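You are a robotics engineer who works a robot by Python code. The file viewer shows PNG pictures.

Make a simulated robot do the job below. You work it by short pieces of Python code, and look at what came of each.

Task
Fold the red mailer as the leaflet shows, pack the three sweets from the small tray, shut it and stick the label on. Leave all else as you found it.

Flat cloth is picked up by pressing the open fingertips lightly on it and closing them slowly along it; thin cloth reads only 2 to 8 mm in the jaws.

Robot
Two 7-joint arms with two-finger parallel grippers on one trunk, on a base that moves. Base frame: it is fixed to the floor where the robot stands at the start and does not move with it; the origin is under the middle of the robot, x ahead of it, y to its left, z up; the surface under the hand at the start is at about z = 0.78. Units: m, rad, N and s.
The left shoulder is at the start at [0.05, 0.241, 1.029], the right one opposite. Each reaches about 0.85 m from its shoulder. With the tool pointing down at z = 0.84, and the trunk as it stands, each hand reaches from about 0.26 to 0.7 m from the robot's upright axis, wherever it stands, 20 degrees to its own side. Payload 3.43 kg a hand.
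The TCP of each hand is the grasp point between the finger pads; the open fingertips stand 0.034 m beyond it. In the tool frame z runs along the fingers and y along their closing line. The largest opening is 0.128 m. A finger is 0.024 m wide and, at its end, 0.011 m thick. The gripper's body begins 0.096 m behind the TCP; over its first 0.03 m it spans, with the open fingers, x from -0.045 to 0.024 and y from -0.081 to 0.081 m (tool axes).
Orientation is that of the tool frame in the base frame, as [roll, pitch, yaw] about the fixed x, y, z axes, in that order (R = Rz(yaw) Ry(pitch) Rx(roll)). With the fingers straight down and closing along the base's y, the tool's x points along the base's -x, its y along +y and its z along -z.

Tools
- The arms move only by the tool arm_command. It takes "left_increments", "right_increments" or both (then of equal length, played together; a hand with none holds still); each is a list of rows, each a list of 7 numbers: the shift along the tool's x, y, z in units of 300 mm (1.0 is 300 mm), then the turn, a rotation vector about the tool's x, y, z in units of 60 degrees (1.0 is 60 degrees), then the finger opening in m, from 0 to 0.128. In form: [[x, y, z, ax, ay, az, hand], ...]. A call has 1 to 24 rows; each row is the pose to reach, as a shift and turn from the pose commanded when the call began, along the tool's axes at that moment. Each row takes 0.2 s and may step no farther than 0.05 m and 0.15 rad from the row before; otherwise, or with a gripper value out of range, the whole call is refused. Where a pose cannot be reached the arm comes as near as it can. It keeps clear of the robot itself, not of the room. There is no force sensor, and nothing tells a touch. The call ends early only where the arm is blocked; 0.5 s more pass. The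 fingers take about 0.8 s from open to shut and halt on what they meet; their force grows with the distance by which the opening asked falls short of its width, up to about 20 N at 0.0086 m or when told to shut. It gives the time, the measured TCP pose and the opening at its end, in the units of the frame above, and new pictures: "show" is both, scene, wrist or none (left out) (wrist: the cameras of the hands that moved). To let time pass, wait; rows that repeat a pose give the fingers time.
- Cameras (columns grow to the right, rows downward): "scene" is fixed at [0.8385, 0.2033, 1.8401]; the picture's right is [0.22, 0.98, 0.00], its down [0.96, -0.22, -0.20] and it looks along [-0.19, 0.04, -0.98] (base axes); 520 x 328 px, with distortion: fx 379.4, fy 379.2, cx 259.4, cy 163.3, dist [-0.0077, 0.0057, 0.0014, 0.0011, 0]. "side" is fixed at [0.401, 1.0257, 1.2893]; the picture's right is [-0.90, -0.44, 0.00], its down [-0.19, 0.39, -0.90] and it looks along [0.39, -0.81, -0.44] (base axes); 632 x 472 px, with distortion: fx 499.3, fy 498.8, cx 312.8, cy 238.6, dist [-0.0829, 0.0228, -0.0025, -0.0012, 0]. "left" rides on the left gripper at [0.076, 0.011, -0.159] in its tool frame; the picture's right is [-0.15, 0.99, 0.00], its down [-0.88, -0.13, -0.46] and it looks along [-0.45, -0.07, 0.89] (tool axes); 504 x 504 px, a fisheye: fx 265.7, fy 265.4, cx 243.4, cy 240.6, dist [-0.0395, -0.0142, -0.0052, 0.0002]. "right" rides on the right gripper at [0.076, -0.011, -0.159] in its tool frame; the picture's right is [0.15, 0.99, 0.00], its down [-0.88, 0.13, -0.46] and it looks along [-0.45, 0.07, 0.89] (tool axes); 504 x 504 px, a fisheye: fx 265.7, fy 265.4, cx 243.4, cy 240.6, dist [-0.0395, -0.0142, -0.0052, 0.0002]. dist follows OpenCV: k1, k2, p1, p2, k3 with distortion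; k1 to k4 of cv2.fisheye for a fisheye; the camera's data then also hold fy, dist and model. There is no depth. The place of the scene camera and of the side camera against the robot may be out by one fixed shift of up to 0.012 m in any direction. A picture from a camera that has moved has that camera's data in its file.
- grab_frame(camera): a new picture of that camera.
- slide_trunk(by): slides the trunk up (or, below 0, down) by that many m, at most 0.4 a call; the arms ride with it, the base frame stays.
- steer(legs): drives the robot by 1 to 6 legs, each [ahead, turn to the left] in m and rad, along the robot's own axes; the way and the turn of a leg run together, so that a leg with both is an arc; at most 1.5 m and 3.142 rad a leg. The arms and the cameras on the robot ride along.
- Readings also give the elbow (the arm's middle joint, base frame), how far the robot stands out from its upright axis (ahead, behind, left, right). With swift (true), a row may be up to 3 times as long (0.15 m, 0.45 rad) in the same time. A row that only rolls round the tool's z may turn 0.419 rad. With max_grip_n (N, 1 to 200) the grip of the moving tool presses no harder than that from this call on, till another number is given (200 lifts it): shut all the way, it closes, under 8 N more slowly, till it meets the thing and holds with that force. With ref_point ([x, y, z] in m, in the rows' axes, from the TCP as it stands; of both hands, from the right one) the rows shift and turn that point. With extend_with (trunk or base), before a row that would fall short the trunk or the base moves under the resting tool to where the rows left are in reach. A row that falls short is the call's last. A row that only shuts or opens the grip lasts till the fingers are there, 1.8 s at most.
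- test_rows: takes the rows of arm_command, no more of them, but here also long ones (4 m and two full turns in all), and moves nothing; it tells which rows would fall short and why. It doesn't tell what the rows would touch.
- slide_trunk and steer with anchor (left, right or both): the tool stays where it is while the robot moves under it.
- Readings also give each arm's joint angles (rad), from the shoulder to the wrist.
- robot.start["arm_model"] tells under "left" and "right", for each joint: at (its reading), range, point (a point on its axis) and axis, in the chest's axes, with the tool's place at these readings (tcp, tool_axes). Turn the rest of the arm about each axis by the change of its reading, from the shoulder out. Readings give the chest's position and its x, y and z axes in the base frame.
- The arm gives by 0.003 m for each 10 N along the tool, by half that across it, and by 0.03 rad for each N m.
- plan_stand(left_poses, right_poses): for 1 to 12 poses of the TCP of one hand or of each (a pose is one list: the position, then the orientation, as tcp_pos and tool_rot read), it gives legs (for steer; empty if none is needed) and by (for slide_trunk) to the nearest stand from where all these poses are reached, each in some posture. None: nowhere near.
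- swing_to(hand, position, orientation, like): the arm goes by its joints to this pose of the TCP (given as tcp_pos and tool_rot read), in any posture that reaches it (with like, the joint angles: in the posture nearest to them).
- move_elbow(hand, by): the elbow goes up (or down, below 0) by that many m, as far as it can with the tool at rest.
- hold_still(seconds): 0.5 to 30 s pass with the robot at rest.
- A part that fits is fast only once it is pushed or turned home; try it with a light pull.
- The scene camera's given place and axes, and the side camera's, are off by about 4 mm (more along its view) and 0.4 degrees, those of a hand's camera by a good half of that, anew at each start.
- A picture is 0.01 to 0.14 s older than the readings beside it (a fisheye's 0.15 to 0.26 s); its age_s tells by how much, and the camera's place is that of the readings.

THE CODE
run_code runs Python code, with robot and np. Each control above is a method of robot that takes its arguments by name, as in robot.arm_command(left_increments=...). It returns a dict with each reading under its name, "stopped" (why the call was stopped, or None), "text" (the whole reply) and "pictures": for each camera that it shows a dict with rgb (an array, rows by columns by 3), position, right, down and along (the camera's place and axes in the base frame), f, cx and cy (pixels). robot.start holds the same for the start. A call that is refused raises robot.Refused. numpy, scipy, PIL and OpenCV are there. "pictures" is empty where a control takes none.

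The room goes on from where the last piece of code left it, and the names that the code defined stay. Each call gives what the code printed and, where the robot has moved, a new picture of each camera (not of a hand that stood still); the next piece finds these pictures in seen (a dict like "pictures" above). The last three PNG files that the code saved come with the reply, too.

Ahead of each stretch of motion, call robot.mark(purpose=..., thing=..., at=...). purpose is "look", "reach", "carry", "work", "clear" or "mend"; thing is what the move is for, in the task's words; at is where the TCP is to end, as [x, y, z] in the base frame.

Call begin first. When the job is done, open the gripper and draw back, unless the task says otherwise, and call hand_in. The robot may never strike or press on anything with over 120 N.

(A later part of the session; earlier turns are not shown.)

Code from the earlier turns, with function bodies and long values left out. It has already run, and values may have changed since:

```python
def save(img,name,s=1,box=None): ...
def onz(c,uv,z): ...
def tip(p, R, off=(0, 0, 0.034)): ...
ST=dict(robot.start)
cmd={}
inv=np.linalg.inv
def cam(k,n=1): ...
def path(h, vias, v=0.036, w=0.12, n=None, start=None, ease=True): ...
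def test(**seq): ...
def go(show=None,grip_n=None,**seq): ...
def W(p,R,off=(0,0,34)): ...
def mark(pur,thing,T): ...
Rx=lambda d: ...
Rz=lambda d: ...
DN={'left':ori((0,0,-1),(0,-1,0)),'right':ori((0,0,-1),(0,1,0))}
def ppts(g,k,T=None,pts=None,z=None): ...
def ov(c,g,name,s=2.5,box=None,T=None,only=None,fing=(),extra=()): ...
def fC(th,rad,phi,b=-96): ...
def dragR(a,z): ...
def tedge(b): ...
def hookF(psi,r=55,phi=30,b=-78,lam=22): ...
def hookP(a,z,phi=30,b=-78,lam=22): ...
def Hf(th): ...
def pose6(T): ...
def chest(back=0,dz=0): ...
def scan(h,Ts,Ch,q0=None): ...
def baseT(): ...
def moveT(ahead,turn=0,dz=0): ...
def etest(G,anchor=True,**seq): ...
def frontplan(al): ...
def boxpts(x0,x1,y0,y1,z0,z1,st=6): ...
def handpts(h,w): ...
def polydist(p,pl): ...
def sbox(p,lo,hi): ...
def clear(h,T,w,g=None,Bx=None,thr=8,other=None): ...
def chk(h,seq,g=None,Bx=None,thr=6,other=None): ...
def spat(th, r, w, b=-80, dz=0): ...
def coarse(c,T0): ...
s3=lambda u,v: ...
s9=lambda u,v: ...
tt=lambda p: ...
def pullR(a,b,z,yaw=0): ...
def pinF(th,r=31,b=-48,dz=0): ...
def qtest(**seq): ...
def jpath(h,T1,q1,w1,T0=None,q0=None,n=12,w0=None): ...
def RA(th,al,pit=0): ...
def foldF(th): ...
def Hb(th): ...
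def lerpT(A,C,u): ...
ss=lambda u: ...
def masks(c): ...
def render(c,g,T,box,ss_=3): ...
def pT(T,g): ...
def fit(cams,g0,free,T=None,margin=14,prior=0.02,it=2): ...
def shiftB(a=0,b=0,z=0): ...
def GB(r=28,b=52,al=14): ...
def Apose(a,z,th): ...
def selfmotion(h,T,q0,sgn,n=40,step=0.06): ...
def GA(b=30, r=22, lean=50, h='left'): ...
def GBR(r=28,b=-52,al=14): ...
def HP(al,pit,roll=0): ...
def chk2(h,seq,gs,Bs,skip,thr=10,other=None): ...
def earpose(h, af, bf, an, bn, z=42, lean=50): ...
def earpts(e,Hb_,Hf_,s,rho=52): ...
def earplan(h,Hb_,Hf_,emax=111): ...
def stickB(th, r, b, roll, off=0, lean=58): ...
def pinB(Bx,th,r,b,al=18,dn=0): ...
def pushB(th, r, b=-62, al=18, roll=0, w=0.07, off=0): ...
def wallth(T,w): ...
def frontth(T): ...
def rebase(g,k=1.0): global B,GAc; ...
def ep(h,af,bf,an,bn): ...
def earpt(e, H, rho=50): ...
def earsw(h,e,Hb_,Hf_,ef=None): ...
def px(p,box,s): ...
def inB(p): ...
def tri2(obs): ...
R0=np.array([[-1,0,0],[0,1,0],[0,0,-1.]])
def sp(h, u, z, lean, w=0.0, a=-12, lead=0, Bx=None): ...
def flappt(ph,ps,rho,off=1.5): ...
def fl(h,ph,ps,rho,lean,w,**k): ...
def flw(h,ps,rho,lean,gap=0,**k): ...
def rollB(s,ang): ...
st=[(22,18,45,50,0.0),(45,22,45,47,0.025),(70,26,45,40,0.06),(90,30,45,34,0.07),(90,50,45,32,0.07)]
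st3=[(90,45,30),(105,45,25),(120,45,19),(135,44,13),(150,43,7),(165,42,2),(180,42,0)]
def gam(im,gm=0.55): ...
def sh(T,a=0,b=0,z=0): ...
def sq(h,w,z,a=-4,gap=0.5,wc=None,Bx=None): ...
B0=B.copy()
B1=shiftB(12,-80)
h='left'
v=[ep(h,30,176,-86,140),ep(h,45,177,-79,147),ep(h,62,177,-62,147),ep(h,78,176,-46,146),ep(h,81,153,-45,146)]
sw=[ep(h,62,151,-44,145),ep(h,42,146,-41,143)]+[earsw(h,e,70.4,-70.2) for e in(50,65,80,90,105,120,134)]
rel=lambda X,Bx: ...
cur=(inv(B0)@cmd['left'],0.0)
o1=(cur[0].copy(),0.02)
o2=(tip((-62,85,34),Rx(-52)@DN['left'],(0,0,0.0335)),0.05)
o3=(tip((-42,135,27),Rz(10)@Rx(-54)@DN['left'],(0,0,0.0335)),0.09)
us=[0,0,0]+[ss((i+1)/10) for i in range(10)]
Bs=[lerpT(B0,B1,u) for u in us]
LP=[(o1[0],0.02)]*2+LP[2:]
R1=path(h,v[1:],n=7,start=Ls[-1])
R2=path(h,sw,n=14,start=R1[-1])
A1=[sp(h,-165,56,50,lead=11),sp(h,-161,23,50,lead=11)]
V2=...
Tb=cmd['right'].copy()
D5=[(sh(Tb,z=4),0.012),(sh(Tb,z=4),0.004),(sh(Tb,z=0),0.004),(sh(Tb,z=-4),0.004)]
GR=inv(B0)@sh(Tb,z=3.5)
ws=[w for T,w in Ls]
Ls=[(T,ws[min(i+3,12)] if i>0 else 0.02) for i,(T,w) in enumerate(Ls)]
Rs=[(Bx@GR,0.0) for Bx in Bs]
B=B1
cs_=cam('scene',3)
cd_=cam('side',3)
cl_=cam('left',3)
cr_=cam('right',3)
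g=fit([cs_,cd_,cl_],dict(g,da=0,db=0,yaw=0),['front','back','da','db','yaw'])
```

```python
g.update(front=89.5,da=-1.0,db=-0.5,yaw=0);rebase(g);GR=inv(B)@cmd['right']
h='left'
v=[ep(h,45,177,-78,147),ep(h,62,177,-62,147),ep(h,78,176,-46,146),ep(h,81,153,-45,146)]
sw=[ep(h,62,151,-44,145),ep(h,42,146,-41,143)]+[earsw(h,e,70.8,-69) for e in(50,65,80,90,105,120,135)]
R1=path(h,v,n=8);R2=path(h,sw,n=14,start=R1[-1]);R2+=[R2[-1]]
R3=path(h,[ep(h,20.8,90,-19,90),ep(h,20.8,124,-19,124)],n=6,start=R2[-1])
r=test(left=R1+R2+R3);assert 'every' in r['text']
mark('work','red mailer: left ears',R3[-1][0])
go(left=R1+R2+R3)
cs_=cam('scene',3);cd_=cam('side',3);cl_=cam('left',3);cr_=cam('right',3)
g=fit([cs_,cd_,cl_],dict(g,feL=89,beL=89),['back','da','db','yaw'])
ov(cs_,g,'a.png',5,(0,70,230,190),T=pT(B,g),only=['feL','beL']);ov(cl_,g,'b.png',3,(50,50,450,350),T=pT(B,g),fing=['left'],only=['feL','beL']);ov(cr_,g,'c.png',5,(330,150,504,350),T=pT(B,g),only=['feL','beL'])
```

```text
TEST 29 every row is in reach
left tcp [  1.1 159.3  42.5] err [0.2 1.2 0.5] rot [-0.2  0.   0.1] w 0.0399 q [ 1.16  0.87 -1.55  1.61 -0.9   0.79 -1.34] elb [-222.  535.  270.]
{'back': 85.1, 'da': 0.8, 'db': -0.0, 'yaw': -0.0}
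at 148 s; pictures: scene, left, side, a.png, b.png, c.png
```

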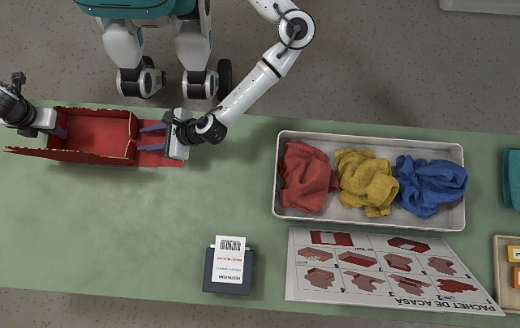

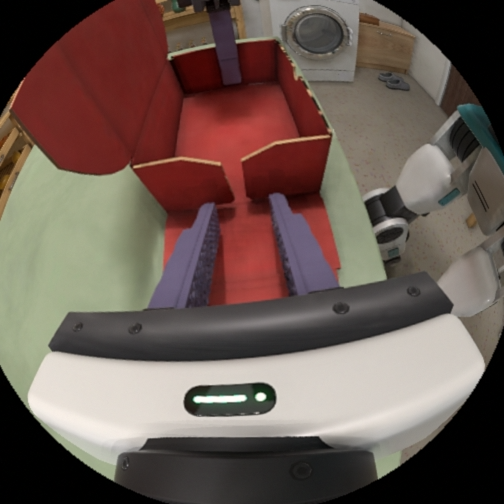

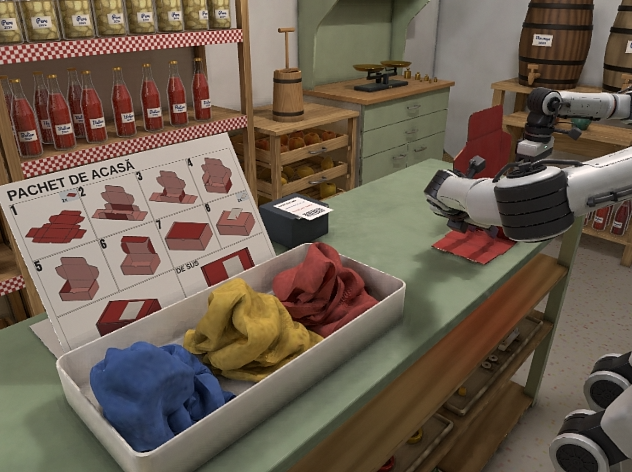

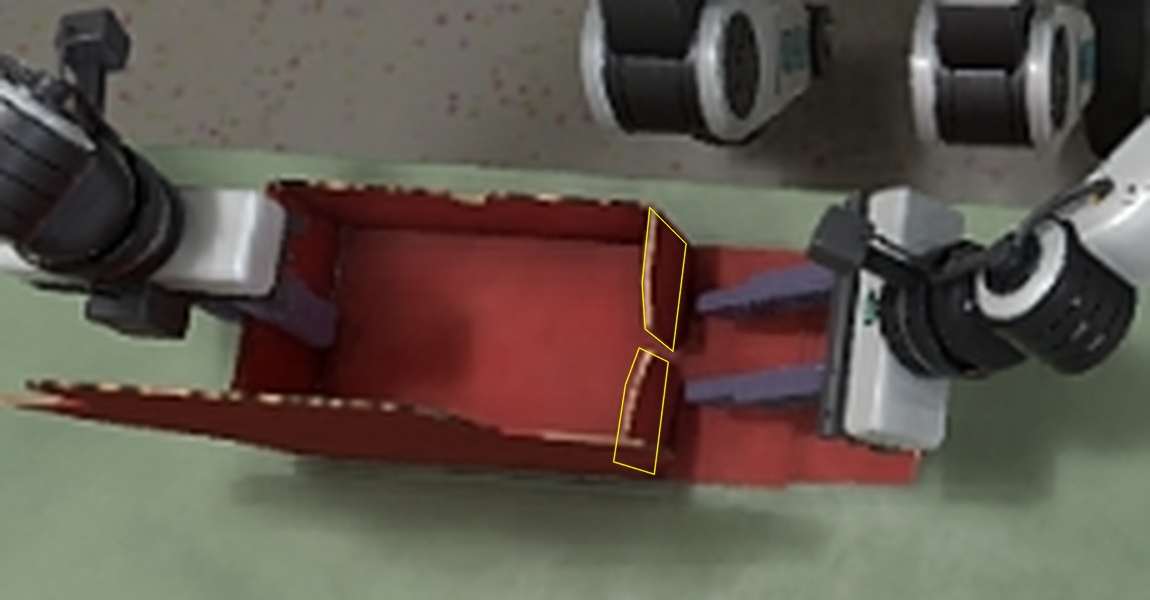

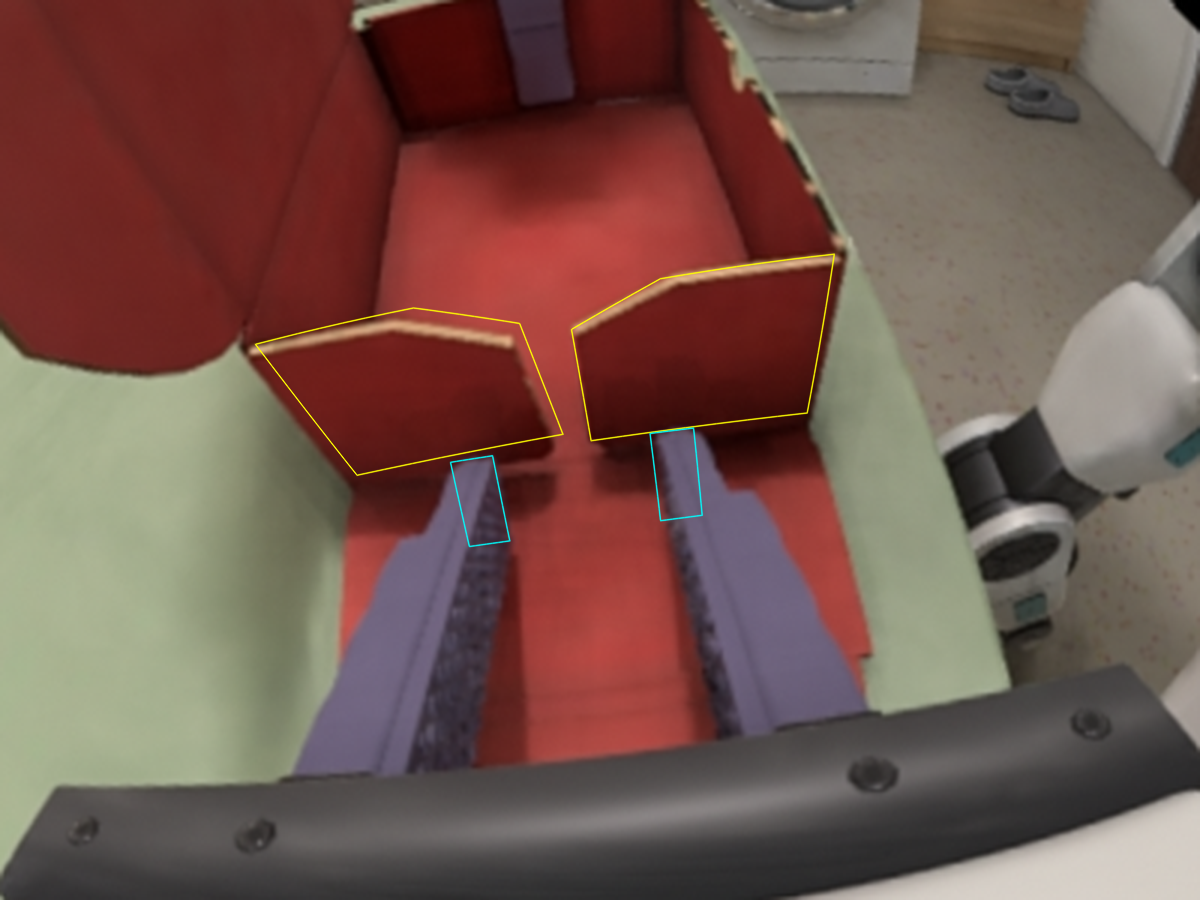

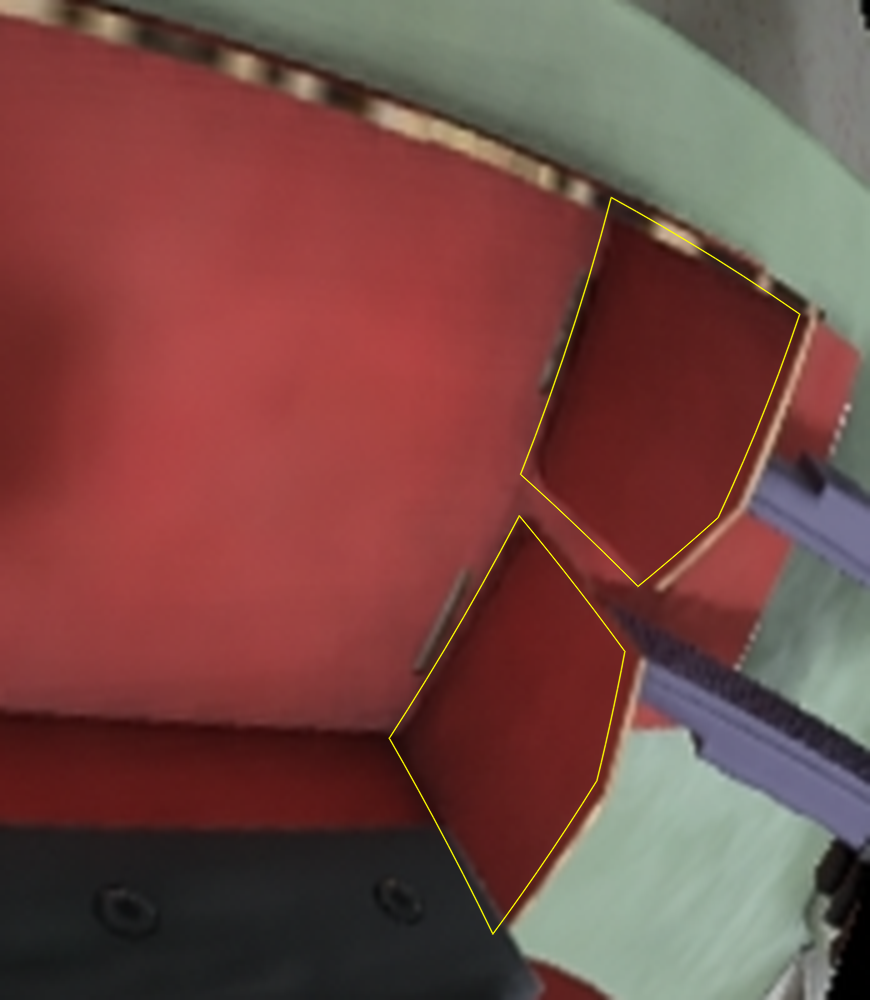

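```python
PL=[(836,260),(667,284),(576,331),(252,352),(395,326),(513,342)];PR=[(815,312),(742,512),(659,587),(511,926),(606,790),(642,662)]
for a,b in zip(PL,PR):
    p,e=tri2([(cl_,px(a,(50,50),3)),(cr_,px(b,(330,150),5))]);print(inB(p),round(e,1))
Tm=W((-8,195,70),Rx(-52)@Rz(48)@R0,(0,0,33.5))
A1=path(h,[(Tm,0.015),sp(h,-165,56,50,lead=11),sp(h,-161,23,50,lead=11)],n=16)
Bs=[B]*8+[rollB(-1,6.5*ss((i+1)/6)) for i in range(6)]
RA_=[(Bx@GR,0.0) for Bx in Bs]
chk2(h,A1,g,Bs,(),thr=10)
test(left=A1,right=RA_)
```

```text
[-69.  107.2  69.3] 1.4
[-27.8 109.4  67.8] 1.0
[ -4.8 108.7  55.6] 0.3
[ 73.5 108.1  68.8] 0.9
[ 35.6 110.4  68.8] 0.7
[ 10.3 112.   58.6] 0.0
left 15 f+/table:4.3
TEST 16 every row is in reach
at 148 s; pictures: scene, side
```

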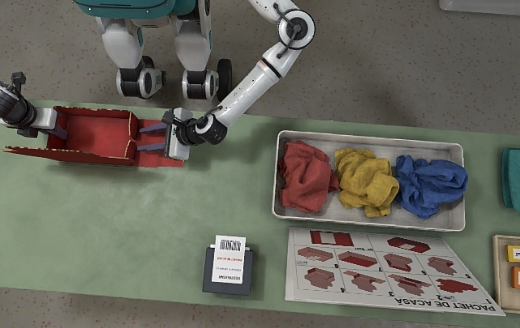

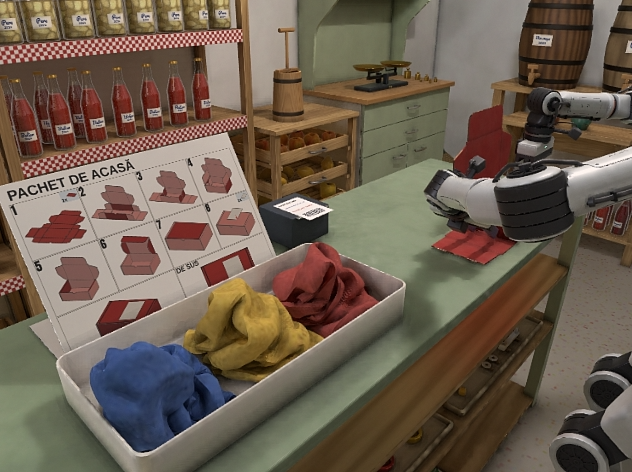

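```python
mark('reach','red mailer: left side flap',A1[-1][0])
go(left=A1,right=RA_)
cs_=cam('scene',3);cd_=cam('side',3);cl_=cam('left',3)
Br=rollB(-1,6.5)
g1=fit([cs_,cd_,cl_],dict(g,oL=0),['back','da','db','yaw','roll','oL'],T=Br)
ov(cs_,g1,'a.png',5,(0,70,230,190),T=pT(Br,g1));ov(cl_,g1,'c.png',2,T=pT(Br,g1),fing=['left'])
print([inB(p) for p in ppts(g1,'iL',pT(Br,g1),z=0)])
```

```text
left tcp [-12.3 300.8  34.3] err [-0.3 -0.4 -1.8] rot [-0.3  0.3  0.3] w 0.0004 q [ 0.74  1.05 -0.95  1.53 -1.06  1.2  -3.01] elb [-297.  572.  235.]
right tcp [  -1.1 -108.8   46.1] err [ 0.3  0.2 -1.1] rot [ 0.  -0.3  0.1] w 0.0093 q [ 1.12  0.78 -1.21  1.81 -1.82  1.57 -2.16] elb [-184. -373.  256.]
{'back': 86.4, 'da': 1.4, 'db': 0.9, 'yaw': -0.1, 'roll': -1.1, 'oL': -3.5}
[array([-63.2, 182.8,  25. ]), array([ 66.8, 182.5,  25. ]), array([ 65. , 248.9,  27.2]), array([-61. , 249.2,  27.3])]
at 152 s; pictures: scene, right, left, side, a.png, c.png
```

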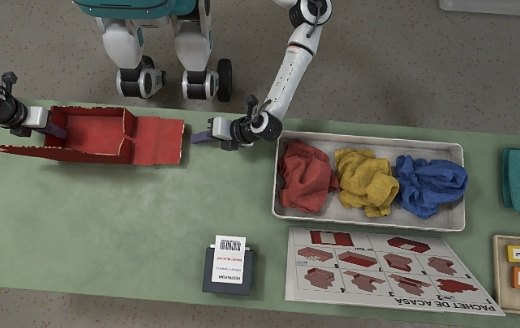

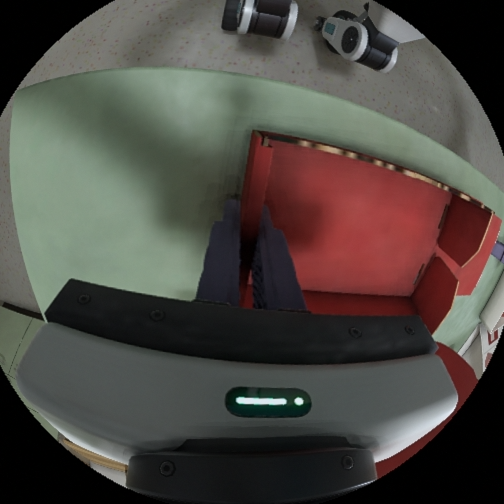

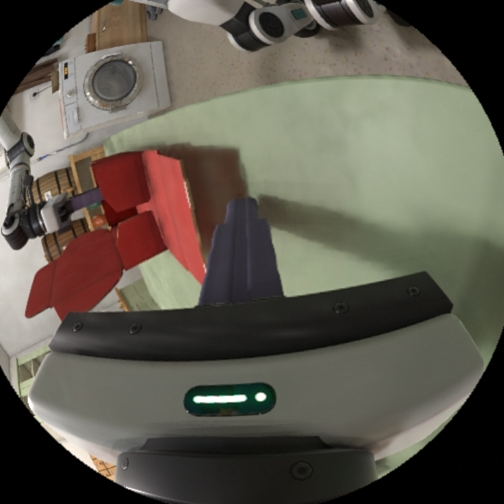

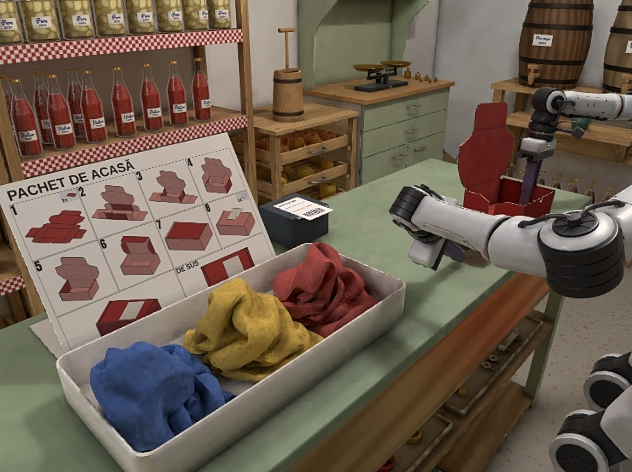

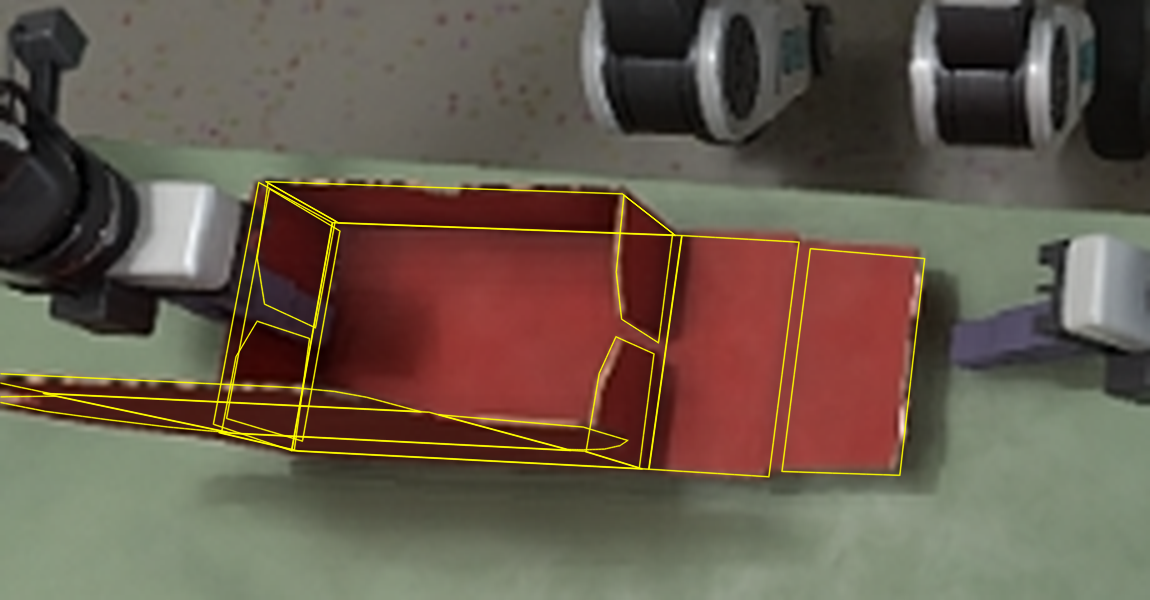

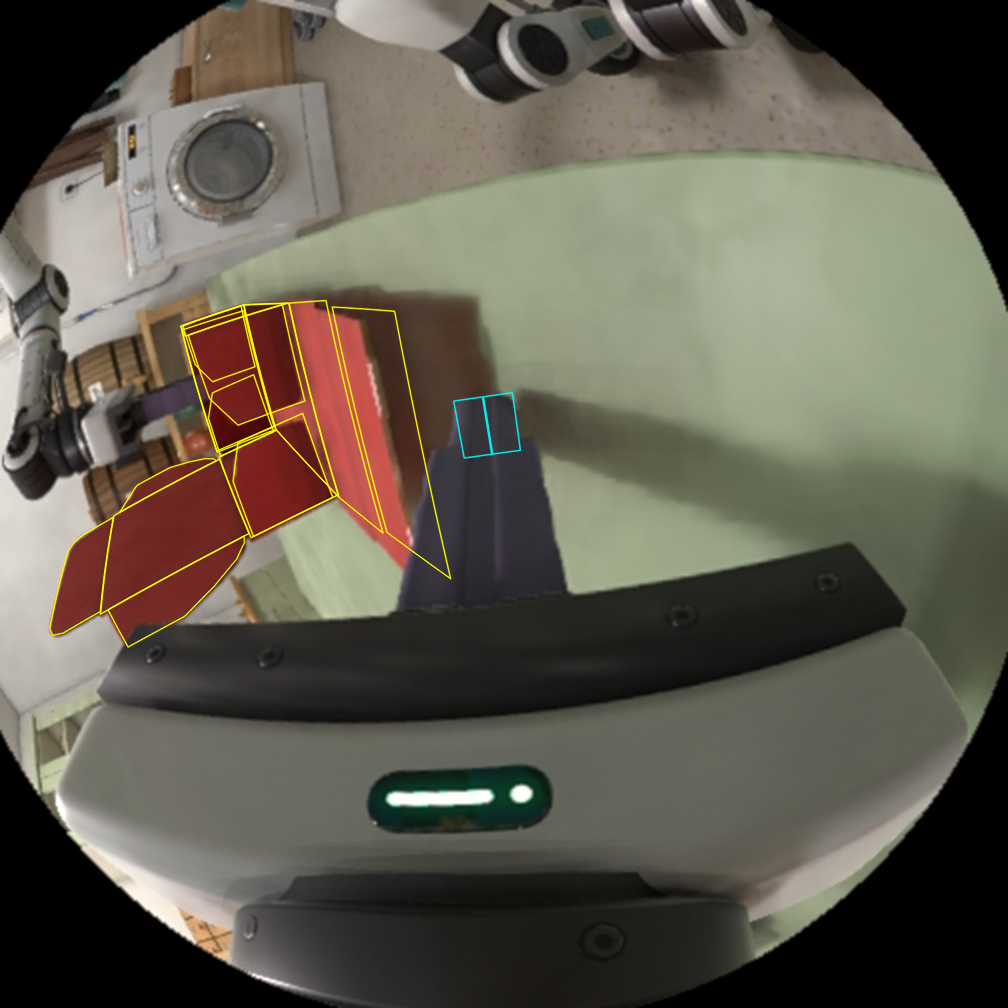

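```python
Bk=B.copy();B=shiftB(0,1)
V2=[sp(h,-138,28,50,lead=11),sp(h,-120,33,50,lead=11)]+[fl(h,*x) for x in st[:4]]
V3=[fl(h,*st[4]),flw(h,72,45,32,gap=3)]+[flw(h,*x,gap=0.5) for x in st3[:4]]+[sp(h,36.5,26,6,0.0385,a=-9),sp(h,34,16,2,0.036,a=-6),sq(h,34,8)]
A2=path(h,V2,n=18);A3=path(h,V3,n=19,start=A2[-1])
B=Bk
R2=[(cmd['right'],0.0)]*5+[(rollB(-1,6.5*(1-ss((i+1)/6)))@GR,0.0) for i in range(6)]
r=test(left=A2+A3,right=R2);assert 'every' in r['text']
chk2(h,A2+A3,dict(g,oL=90,iL=180),B,('iL','oL','feL','beL','floor','table'),thr=10,other=R2[-1])
mark('work','red mailer: left side wall',A2[-1][0])
go(left=A2,right=R2)
cl_=cam('left',2);cr_=cam('right',2)
g.update(oL=90,iL=30,feL=90,beL=90,da=0,db=1)
ov(cl_,g,'a.png',2,T=pT(B,g),fing=['left'],only=['oL','iL']);ov(cr_,g,'c.png',5,(330,150,504,350),T=pT(B,g),only=['feL','beL','iL'])
```

```text
TEST 37 every row is in reach
left tcp [-12.1 143.7 119.8] err [-0.1  1.3  1.2] rot [-0.1  0.1  0.3] w 0.0693 q [ 1.13  0.74 -1.12  1.83 -1.52  1.29 -2.18] elb [-196.  501.  257.]
right tcp [  -1.3 -103.6   45.6] err [ 0.1 -0.  -1.4] rot [-0.1 -0.3  0.3] w 0.0093 q [ 1.16  0.7  -1.26  1.8  -1.87  1.67 -2.09] elb [-168. -355.  258.]
at 156 s; pictures: scene, right, left, side, a.png, c.png
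```

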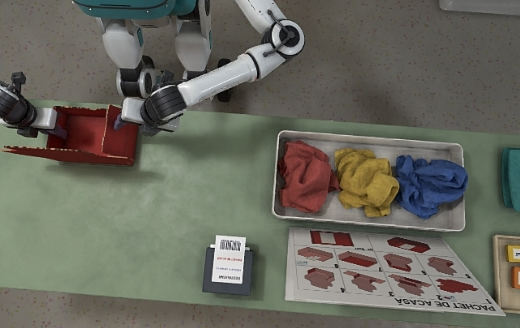

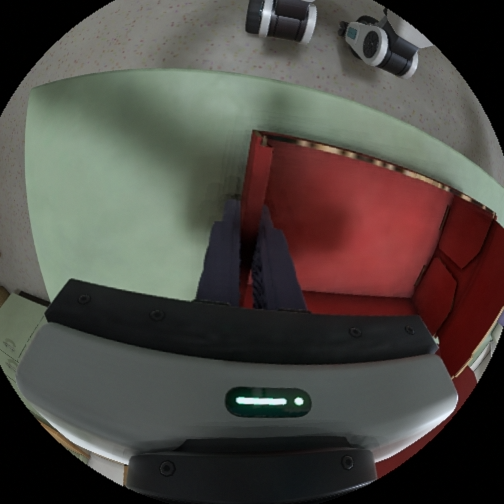

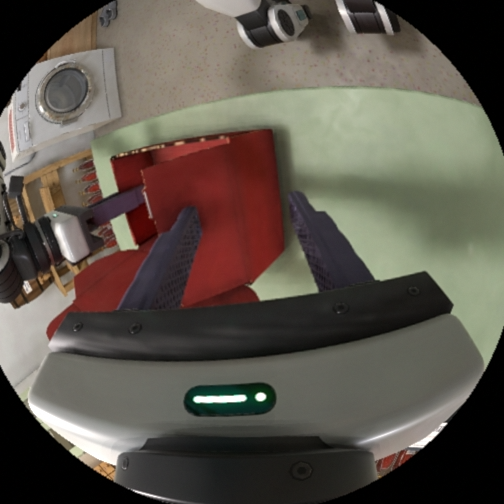

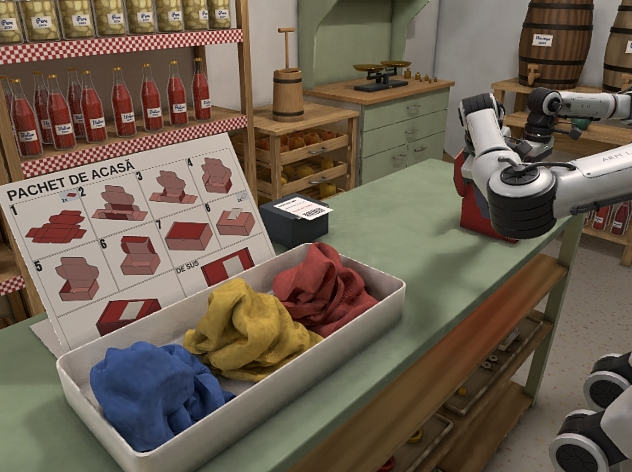

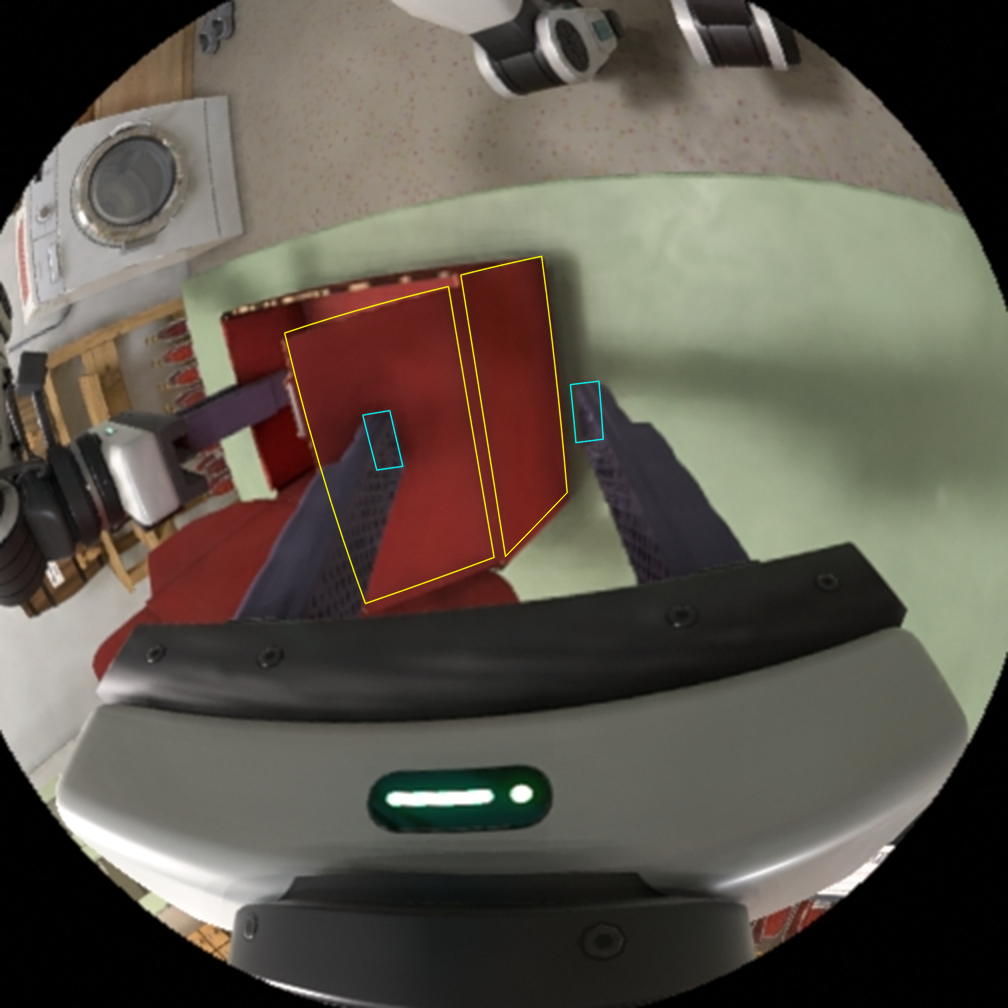

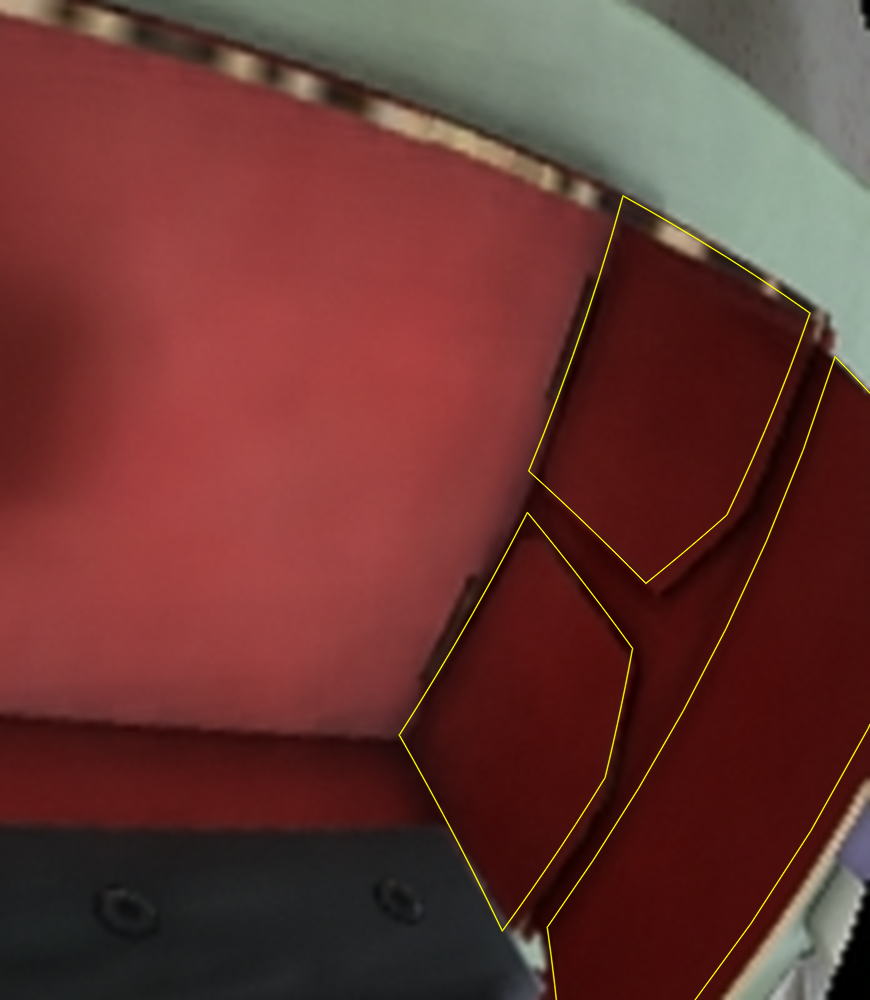

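```python
Bk=B.copy();B=shiftB(0,1)
D2=[sq(h,30,7.5,wc=27),sq(h,26,7.5,wc=21),sq(h,21,7.5,wc=14),sq(h,16,7.5,wc=7),sq(h,12,7.5,wc=1),sq(h,10,7.5,wc=0)]
D3=[sq(h,10,7,wc=7),sq(h,10,6,wc=7),sq(h,10,4.5,wc=7),sq(h,10,3.0,wc=7)]
B=Bk
mark('work','red mailer: left inner wall',D2[-1][0])
go(left=A3);go(left=D2,grip_n=200)
cl_=cam('left',3);cr_=cam('right',4)
save(gam(cl_['rgb']),'a.png',4,(100,90,360,330));save(gam(cr_['rgb']),'b.png',6,(350,170,504,360))
```

```text
left tcp [-2.9 94.2 42.7] err [1.1 0.7 1.2] rot [-0.   0.1  0.3] w 0.0345 q [ 1.31  0.25 -1.46  1.53 -1.83  1.6  -1.9 ] elb [-116.  375.  275.]
left tcp [ -3.8 107.1  41.1] err [0.2 1.6 0.1] rot [-0.4  0.1  0. ] w 0.0098 q [ 1.3   0.29 -1.46  1.56 -1.82  1.59 -1.92] elb [-121.  384.  274.]
at 163 s; pictures: scene, left, side, a.png, b.png
```

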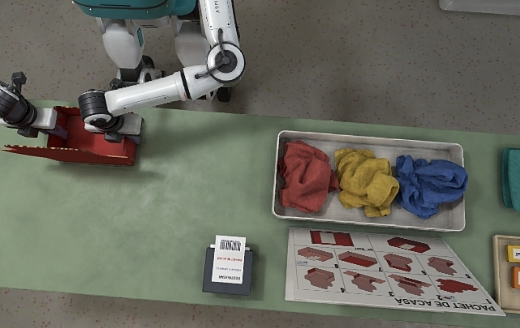

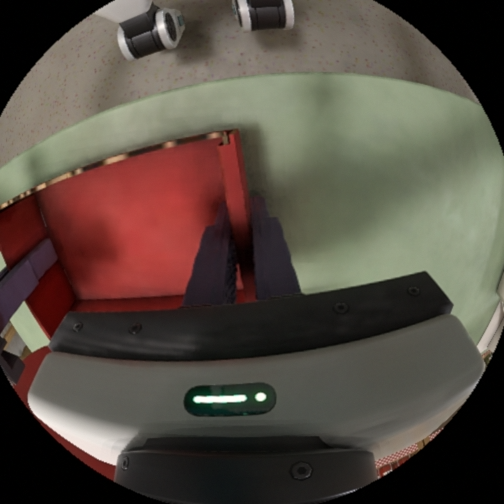

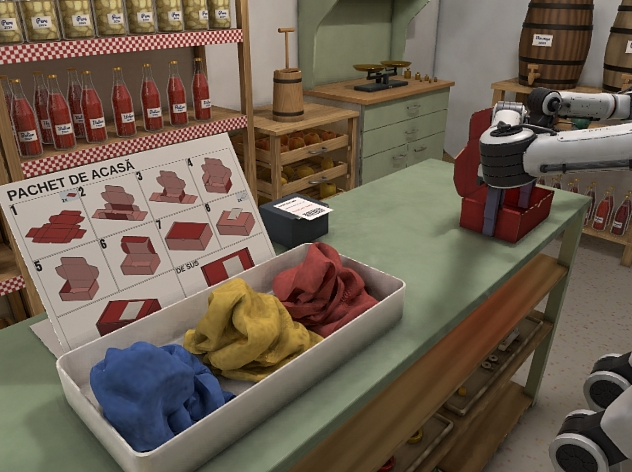

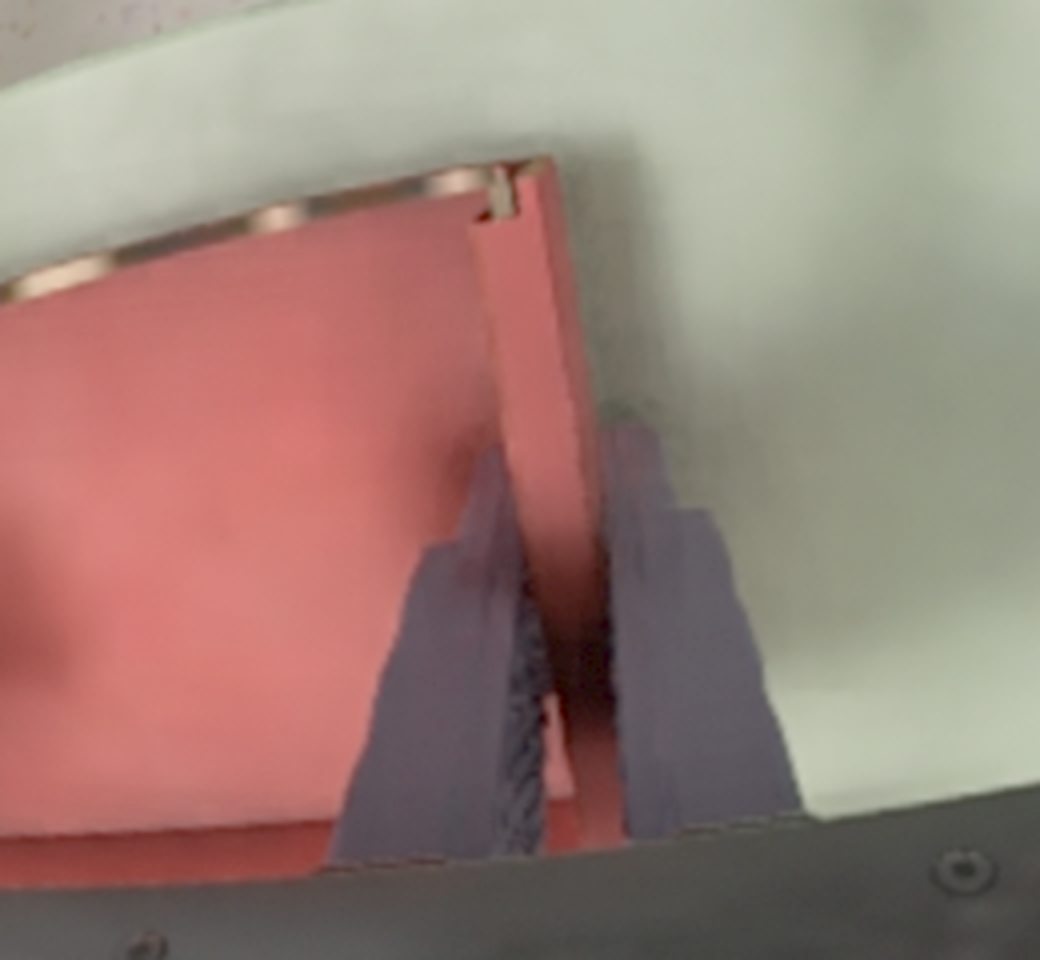

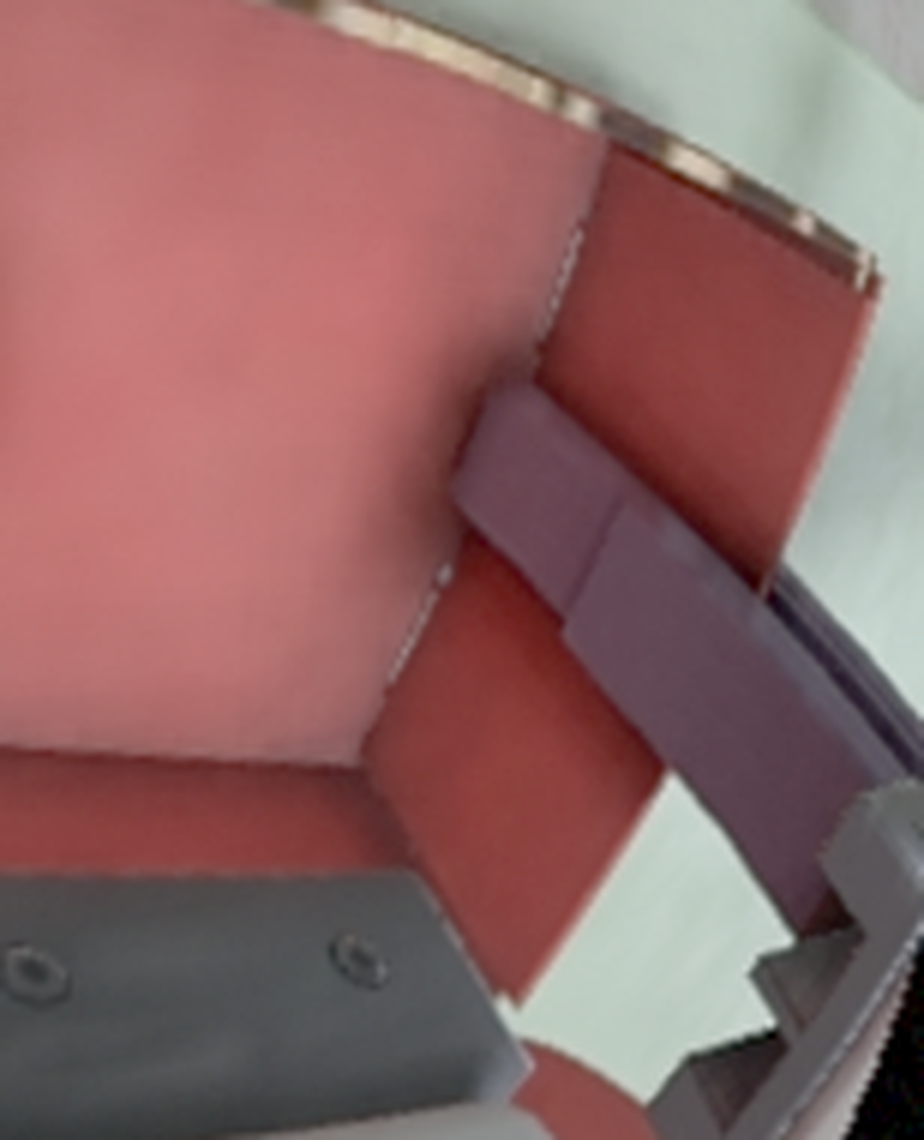

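```python
Bk=B.copy();B=shiftB(0,1)
D3=[sq(h,10,7,wc=7),sq(h,10,5.5,wc=7),sq(h,10,4,wc=7),sq(h,10,2.5,wc=7)]
D4=[(sq(h,10,4)[0],0.011),(sq(h,10,5.5)[0],0.014),(sq(h,10,8)[0],0.018),(sq(h,10,10)[0],0.022)]
B=Bk
mark('work','red mailer: left inner wall',D3[-1][0])
go(left=D3)
cr_=cam('right',4);save(gam(cr_['rgb']),'a.png',6,(350,170,504,360))
go(left=D4)
cl_=cam('left',3);cr_=cam('right',4)
save(gam(cl_['rgb']),'c.png',4,(100,90,360,330));save(gam(cr_['rgb']),'b.png',6,(350,170,504,360))
```

```text
left tcp [ -2.9 106.5  39.1] err [1.1 1.  3.1] rot [-0.1  0.1  0. ] w 0.0091 q [ 1.3   0.29 -1.46  1.55 -1.83  1.59 -1.92] elb [-123.  384.  274.]
left tcp [ -2.6 107.1  43.8] err [1.4 1.6 0.3] rot [-0.   0.1  0. ] w 0.0221 q [ 1.31  0.29 -1.46  1.56 -1.82  1.6  -1.91] elb [-122.  383.  276.]
at 166 s; pictures: scene, left, side, a.png, c.png, b.png
```

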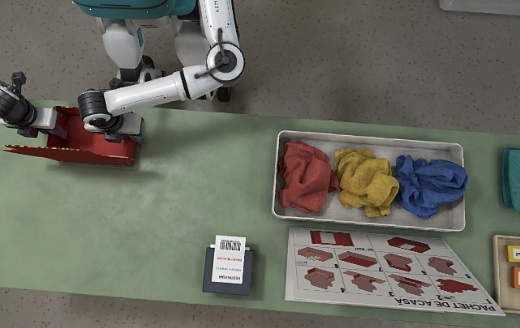

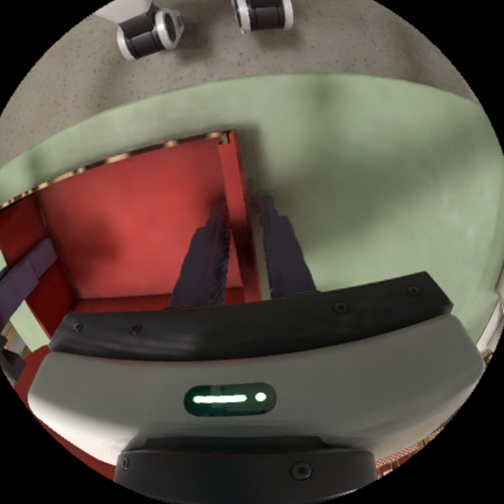

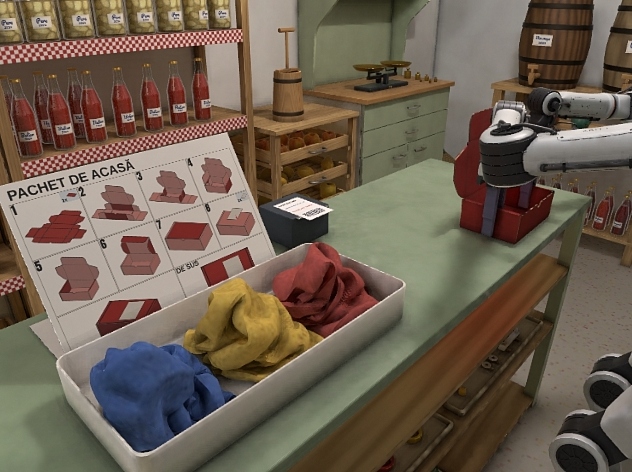

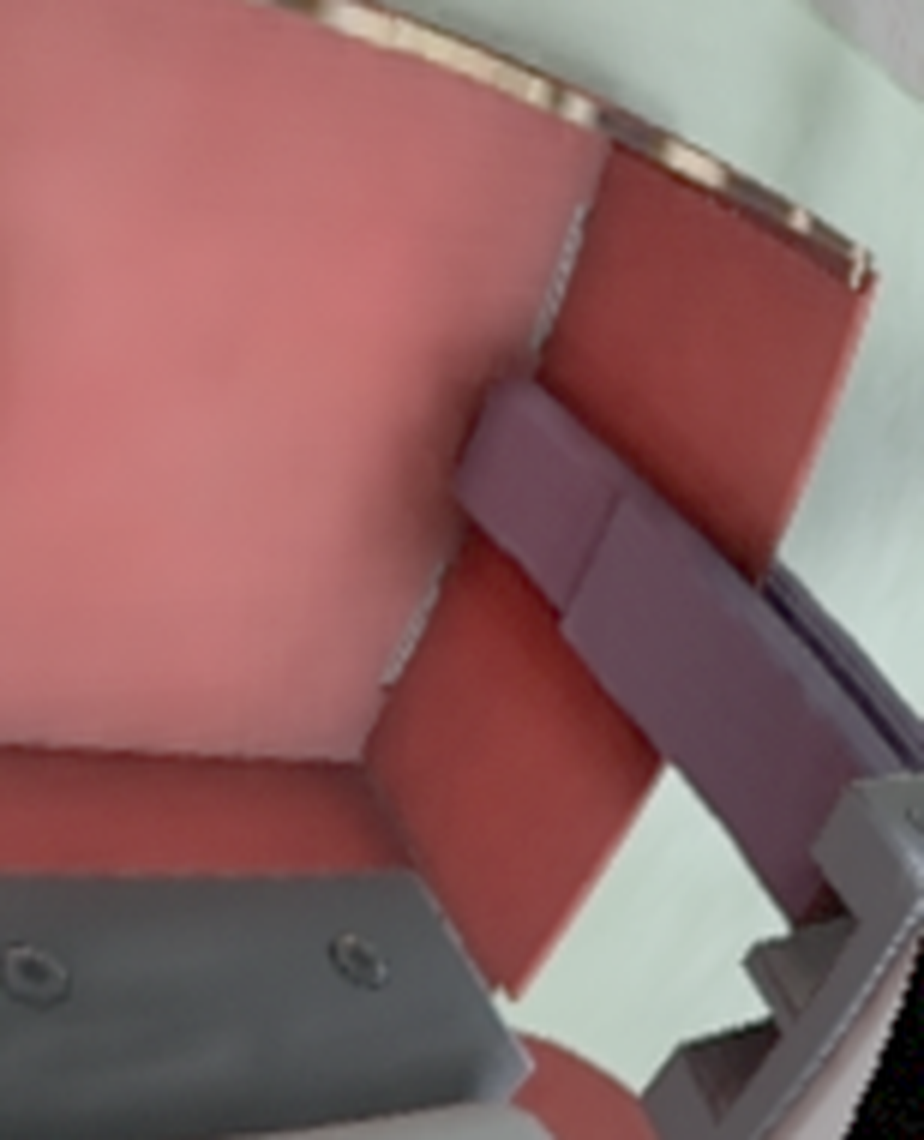

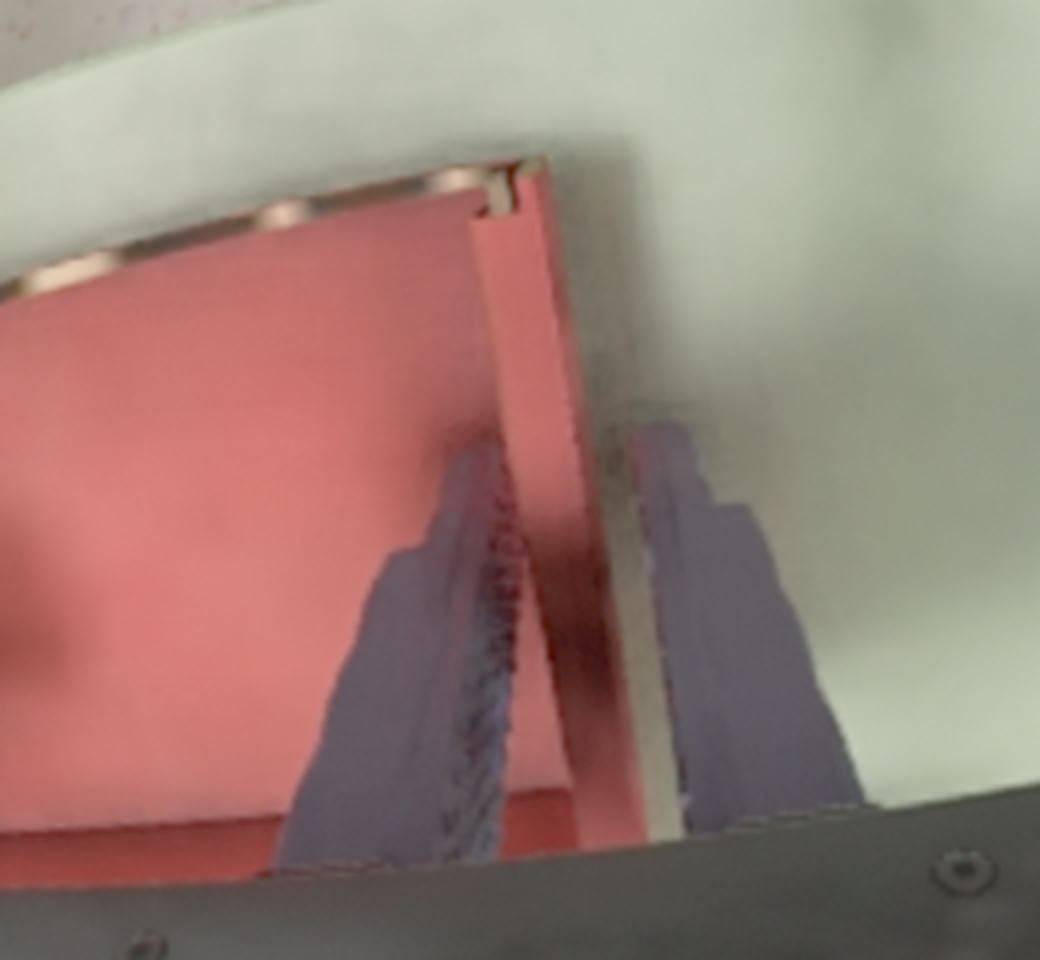

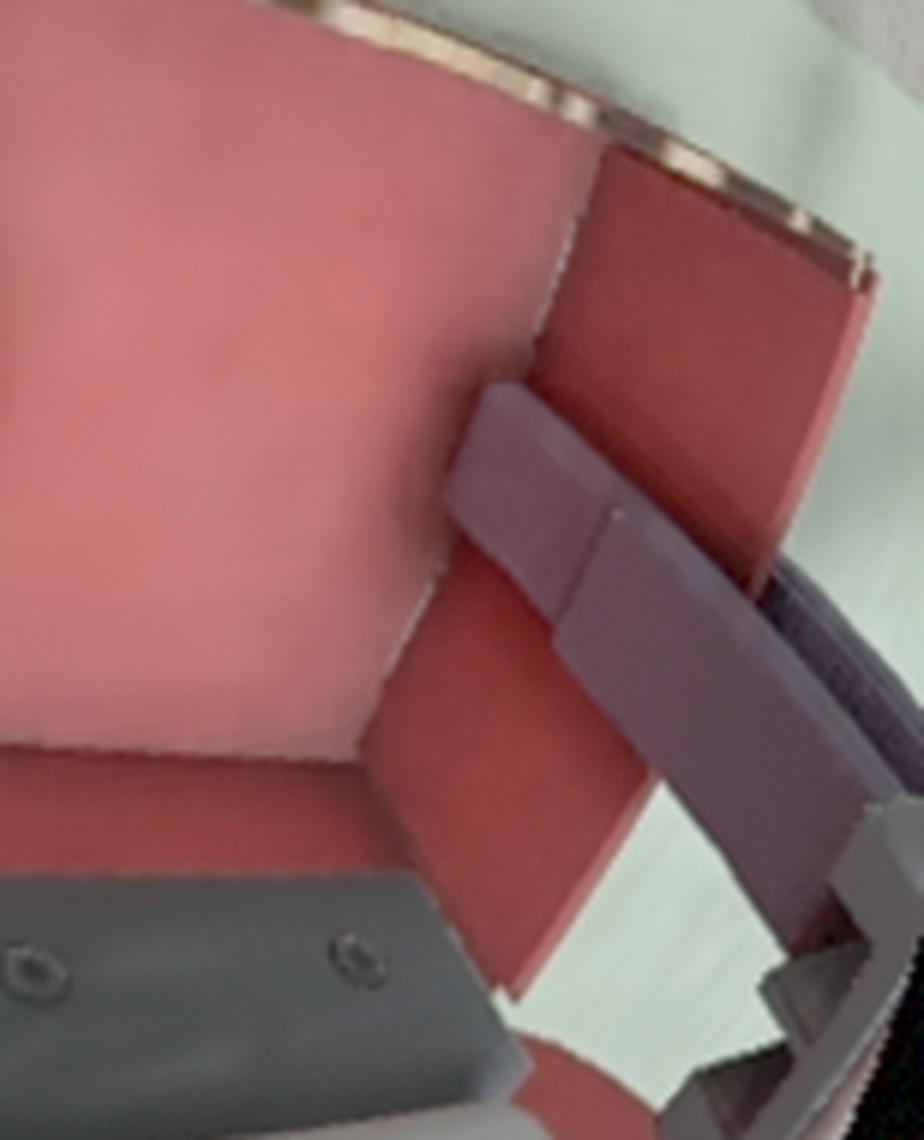

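```python
am=robot.start['arm_model']['right']
print(np.round(am['range'],2).tolist());print(np.round(robot.start['arm_model']['left']['range'],2).tolist());print(np.round(am['point'],3).tolist(),np.round(am['tcp'],3))
print(ST['stands out'],ST['robot x, y, heading'],ST['chest position'],ST['trunk travel left (down, up)'])
cs_=cam('scene',10);save(cs_['rgb'],'a.png',7,(440,130,520,328))
for p in[(506,246),(506,262),(519,262),(511,267),(511,289)]: print(p,tt(onz(cs_,p,B[2,3]+0.03)))
```

```text
[[-1.15, 2.97], [-0.4, 2.57], [-2.57, 2.57], [0.03, 2.51], [-2.86, 2.86], [-2.01, 2.01], [-3.0, 3.0]]
[[-1.15, 2.97], [-0.4, 2.57], [-2.57, 2.57], [0.03, 2.51], [-2.86, 2.86], [-2.01, 2.01], [-3.0, 3.0]]
[[0.05, -0.177, 0.0], [0.05, -0.241, 0.0], [0.112, -0.311, 0.001], [0.269, -0.461, 0.014], [0.317, -0.389, 0.058], [0.383, -0.217, 0.145], [0.383, -0.217, 0.09]] [ 0.383 -0.217 -0.091]
[0.501, 0.28, 0.37, 0.494] [0.0502, 0.0039, -0.275] [0.0488, 0.0039, 1.1325] [-0.306, 0.096]
(506, 246) [ 322. 1120.   30.]
(506, 262) [ 363. 1118.   30.]
(519, 262) [ 360. 1152.   30.]
(511, 267) [ 375. 1130.   30.]
(511, 289) [ 430. 1127.   30.]
at 166 s; pictures: a.png
```

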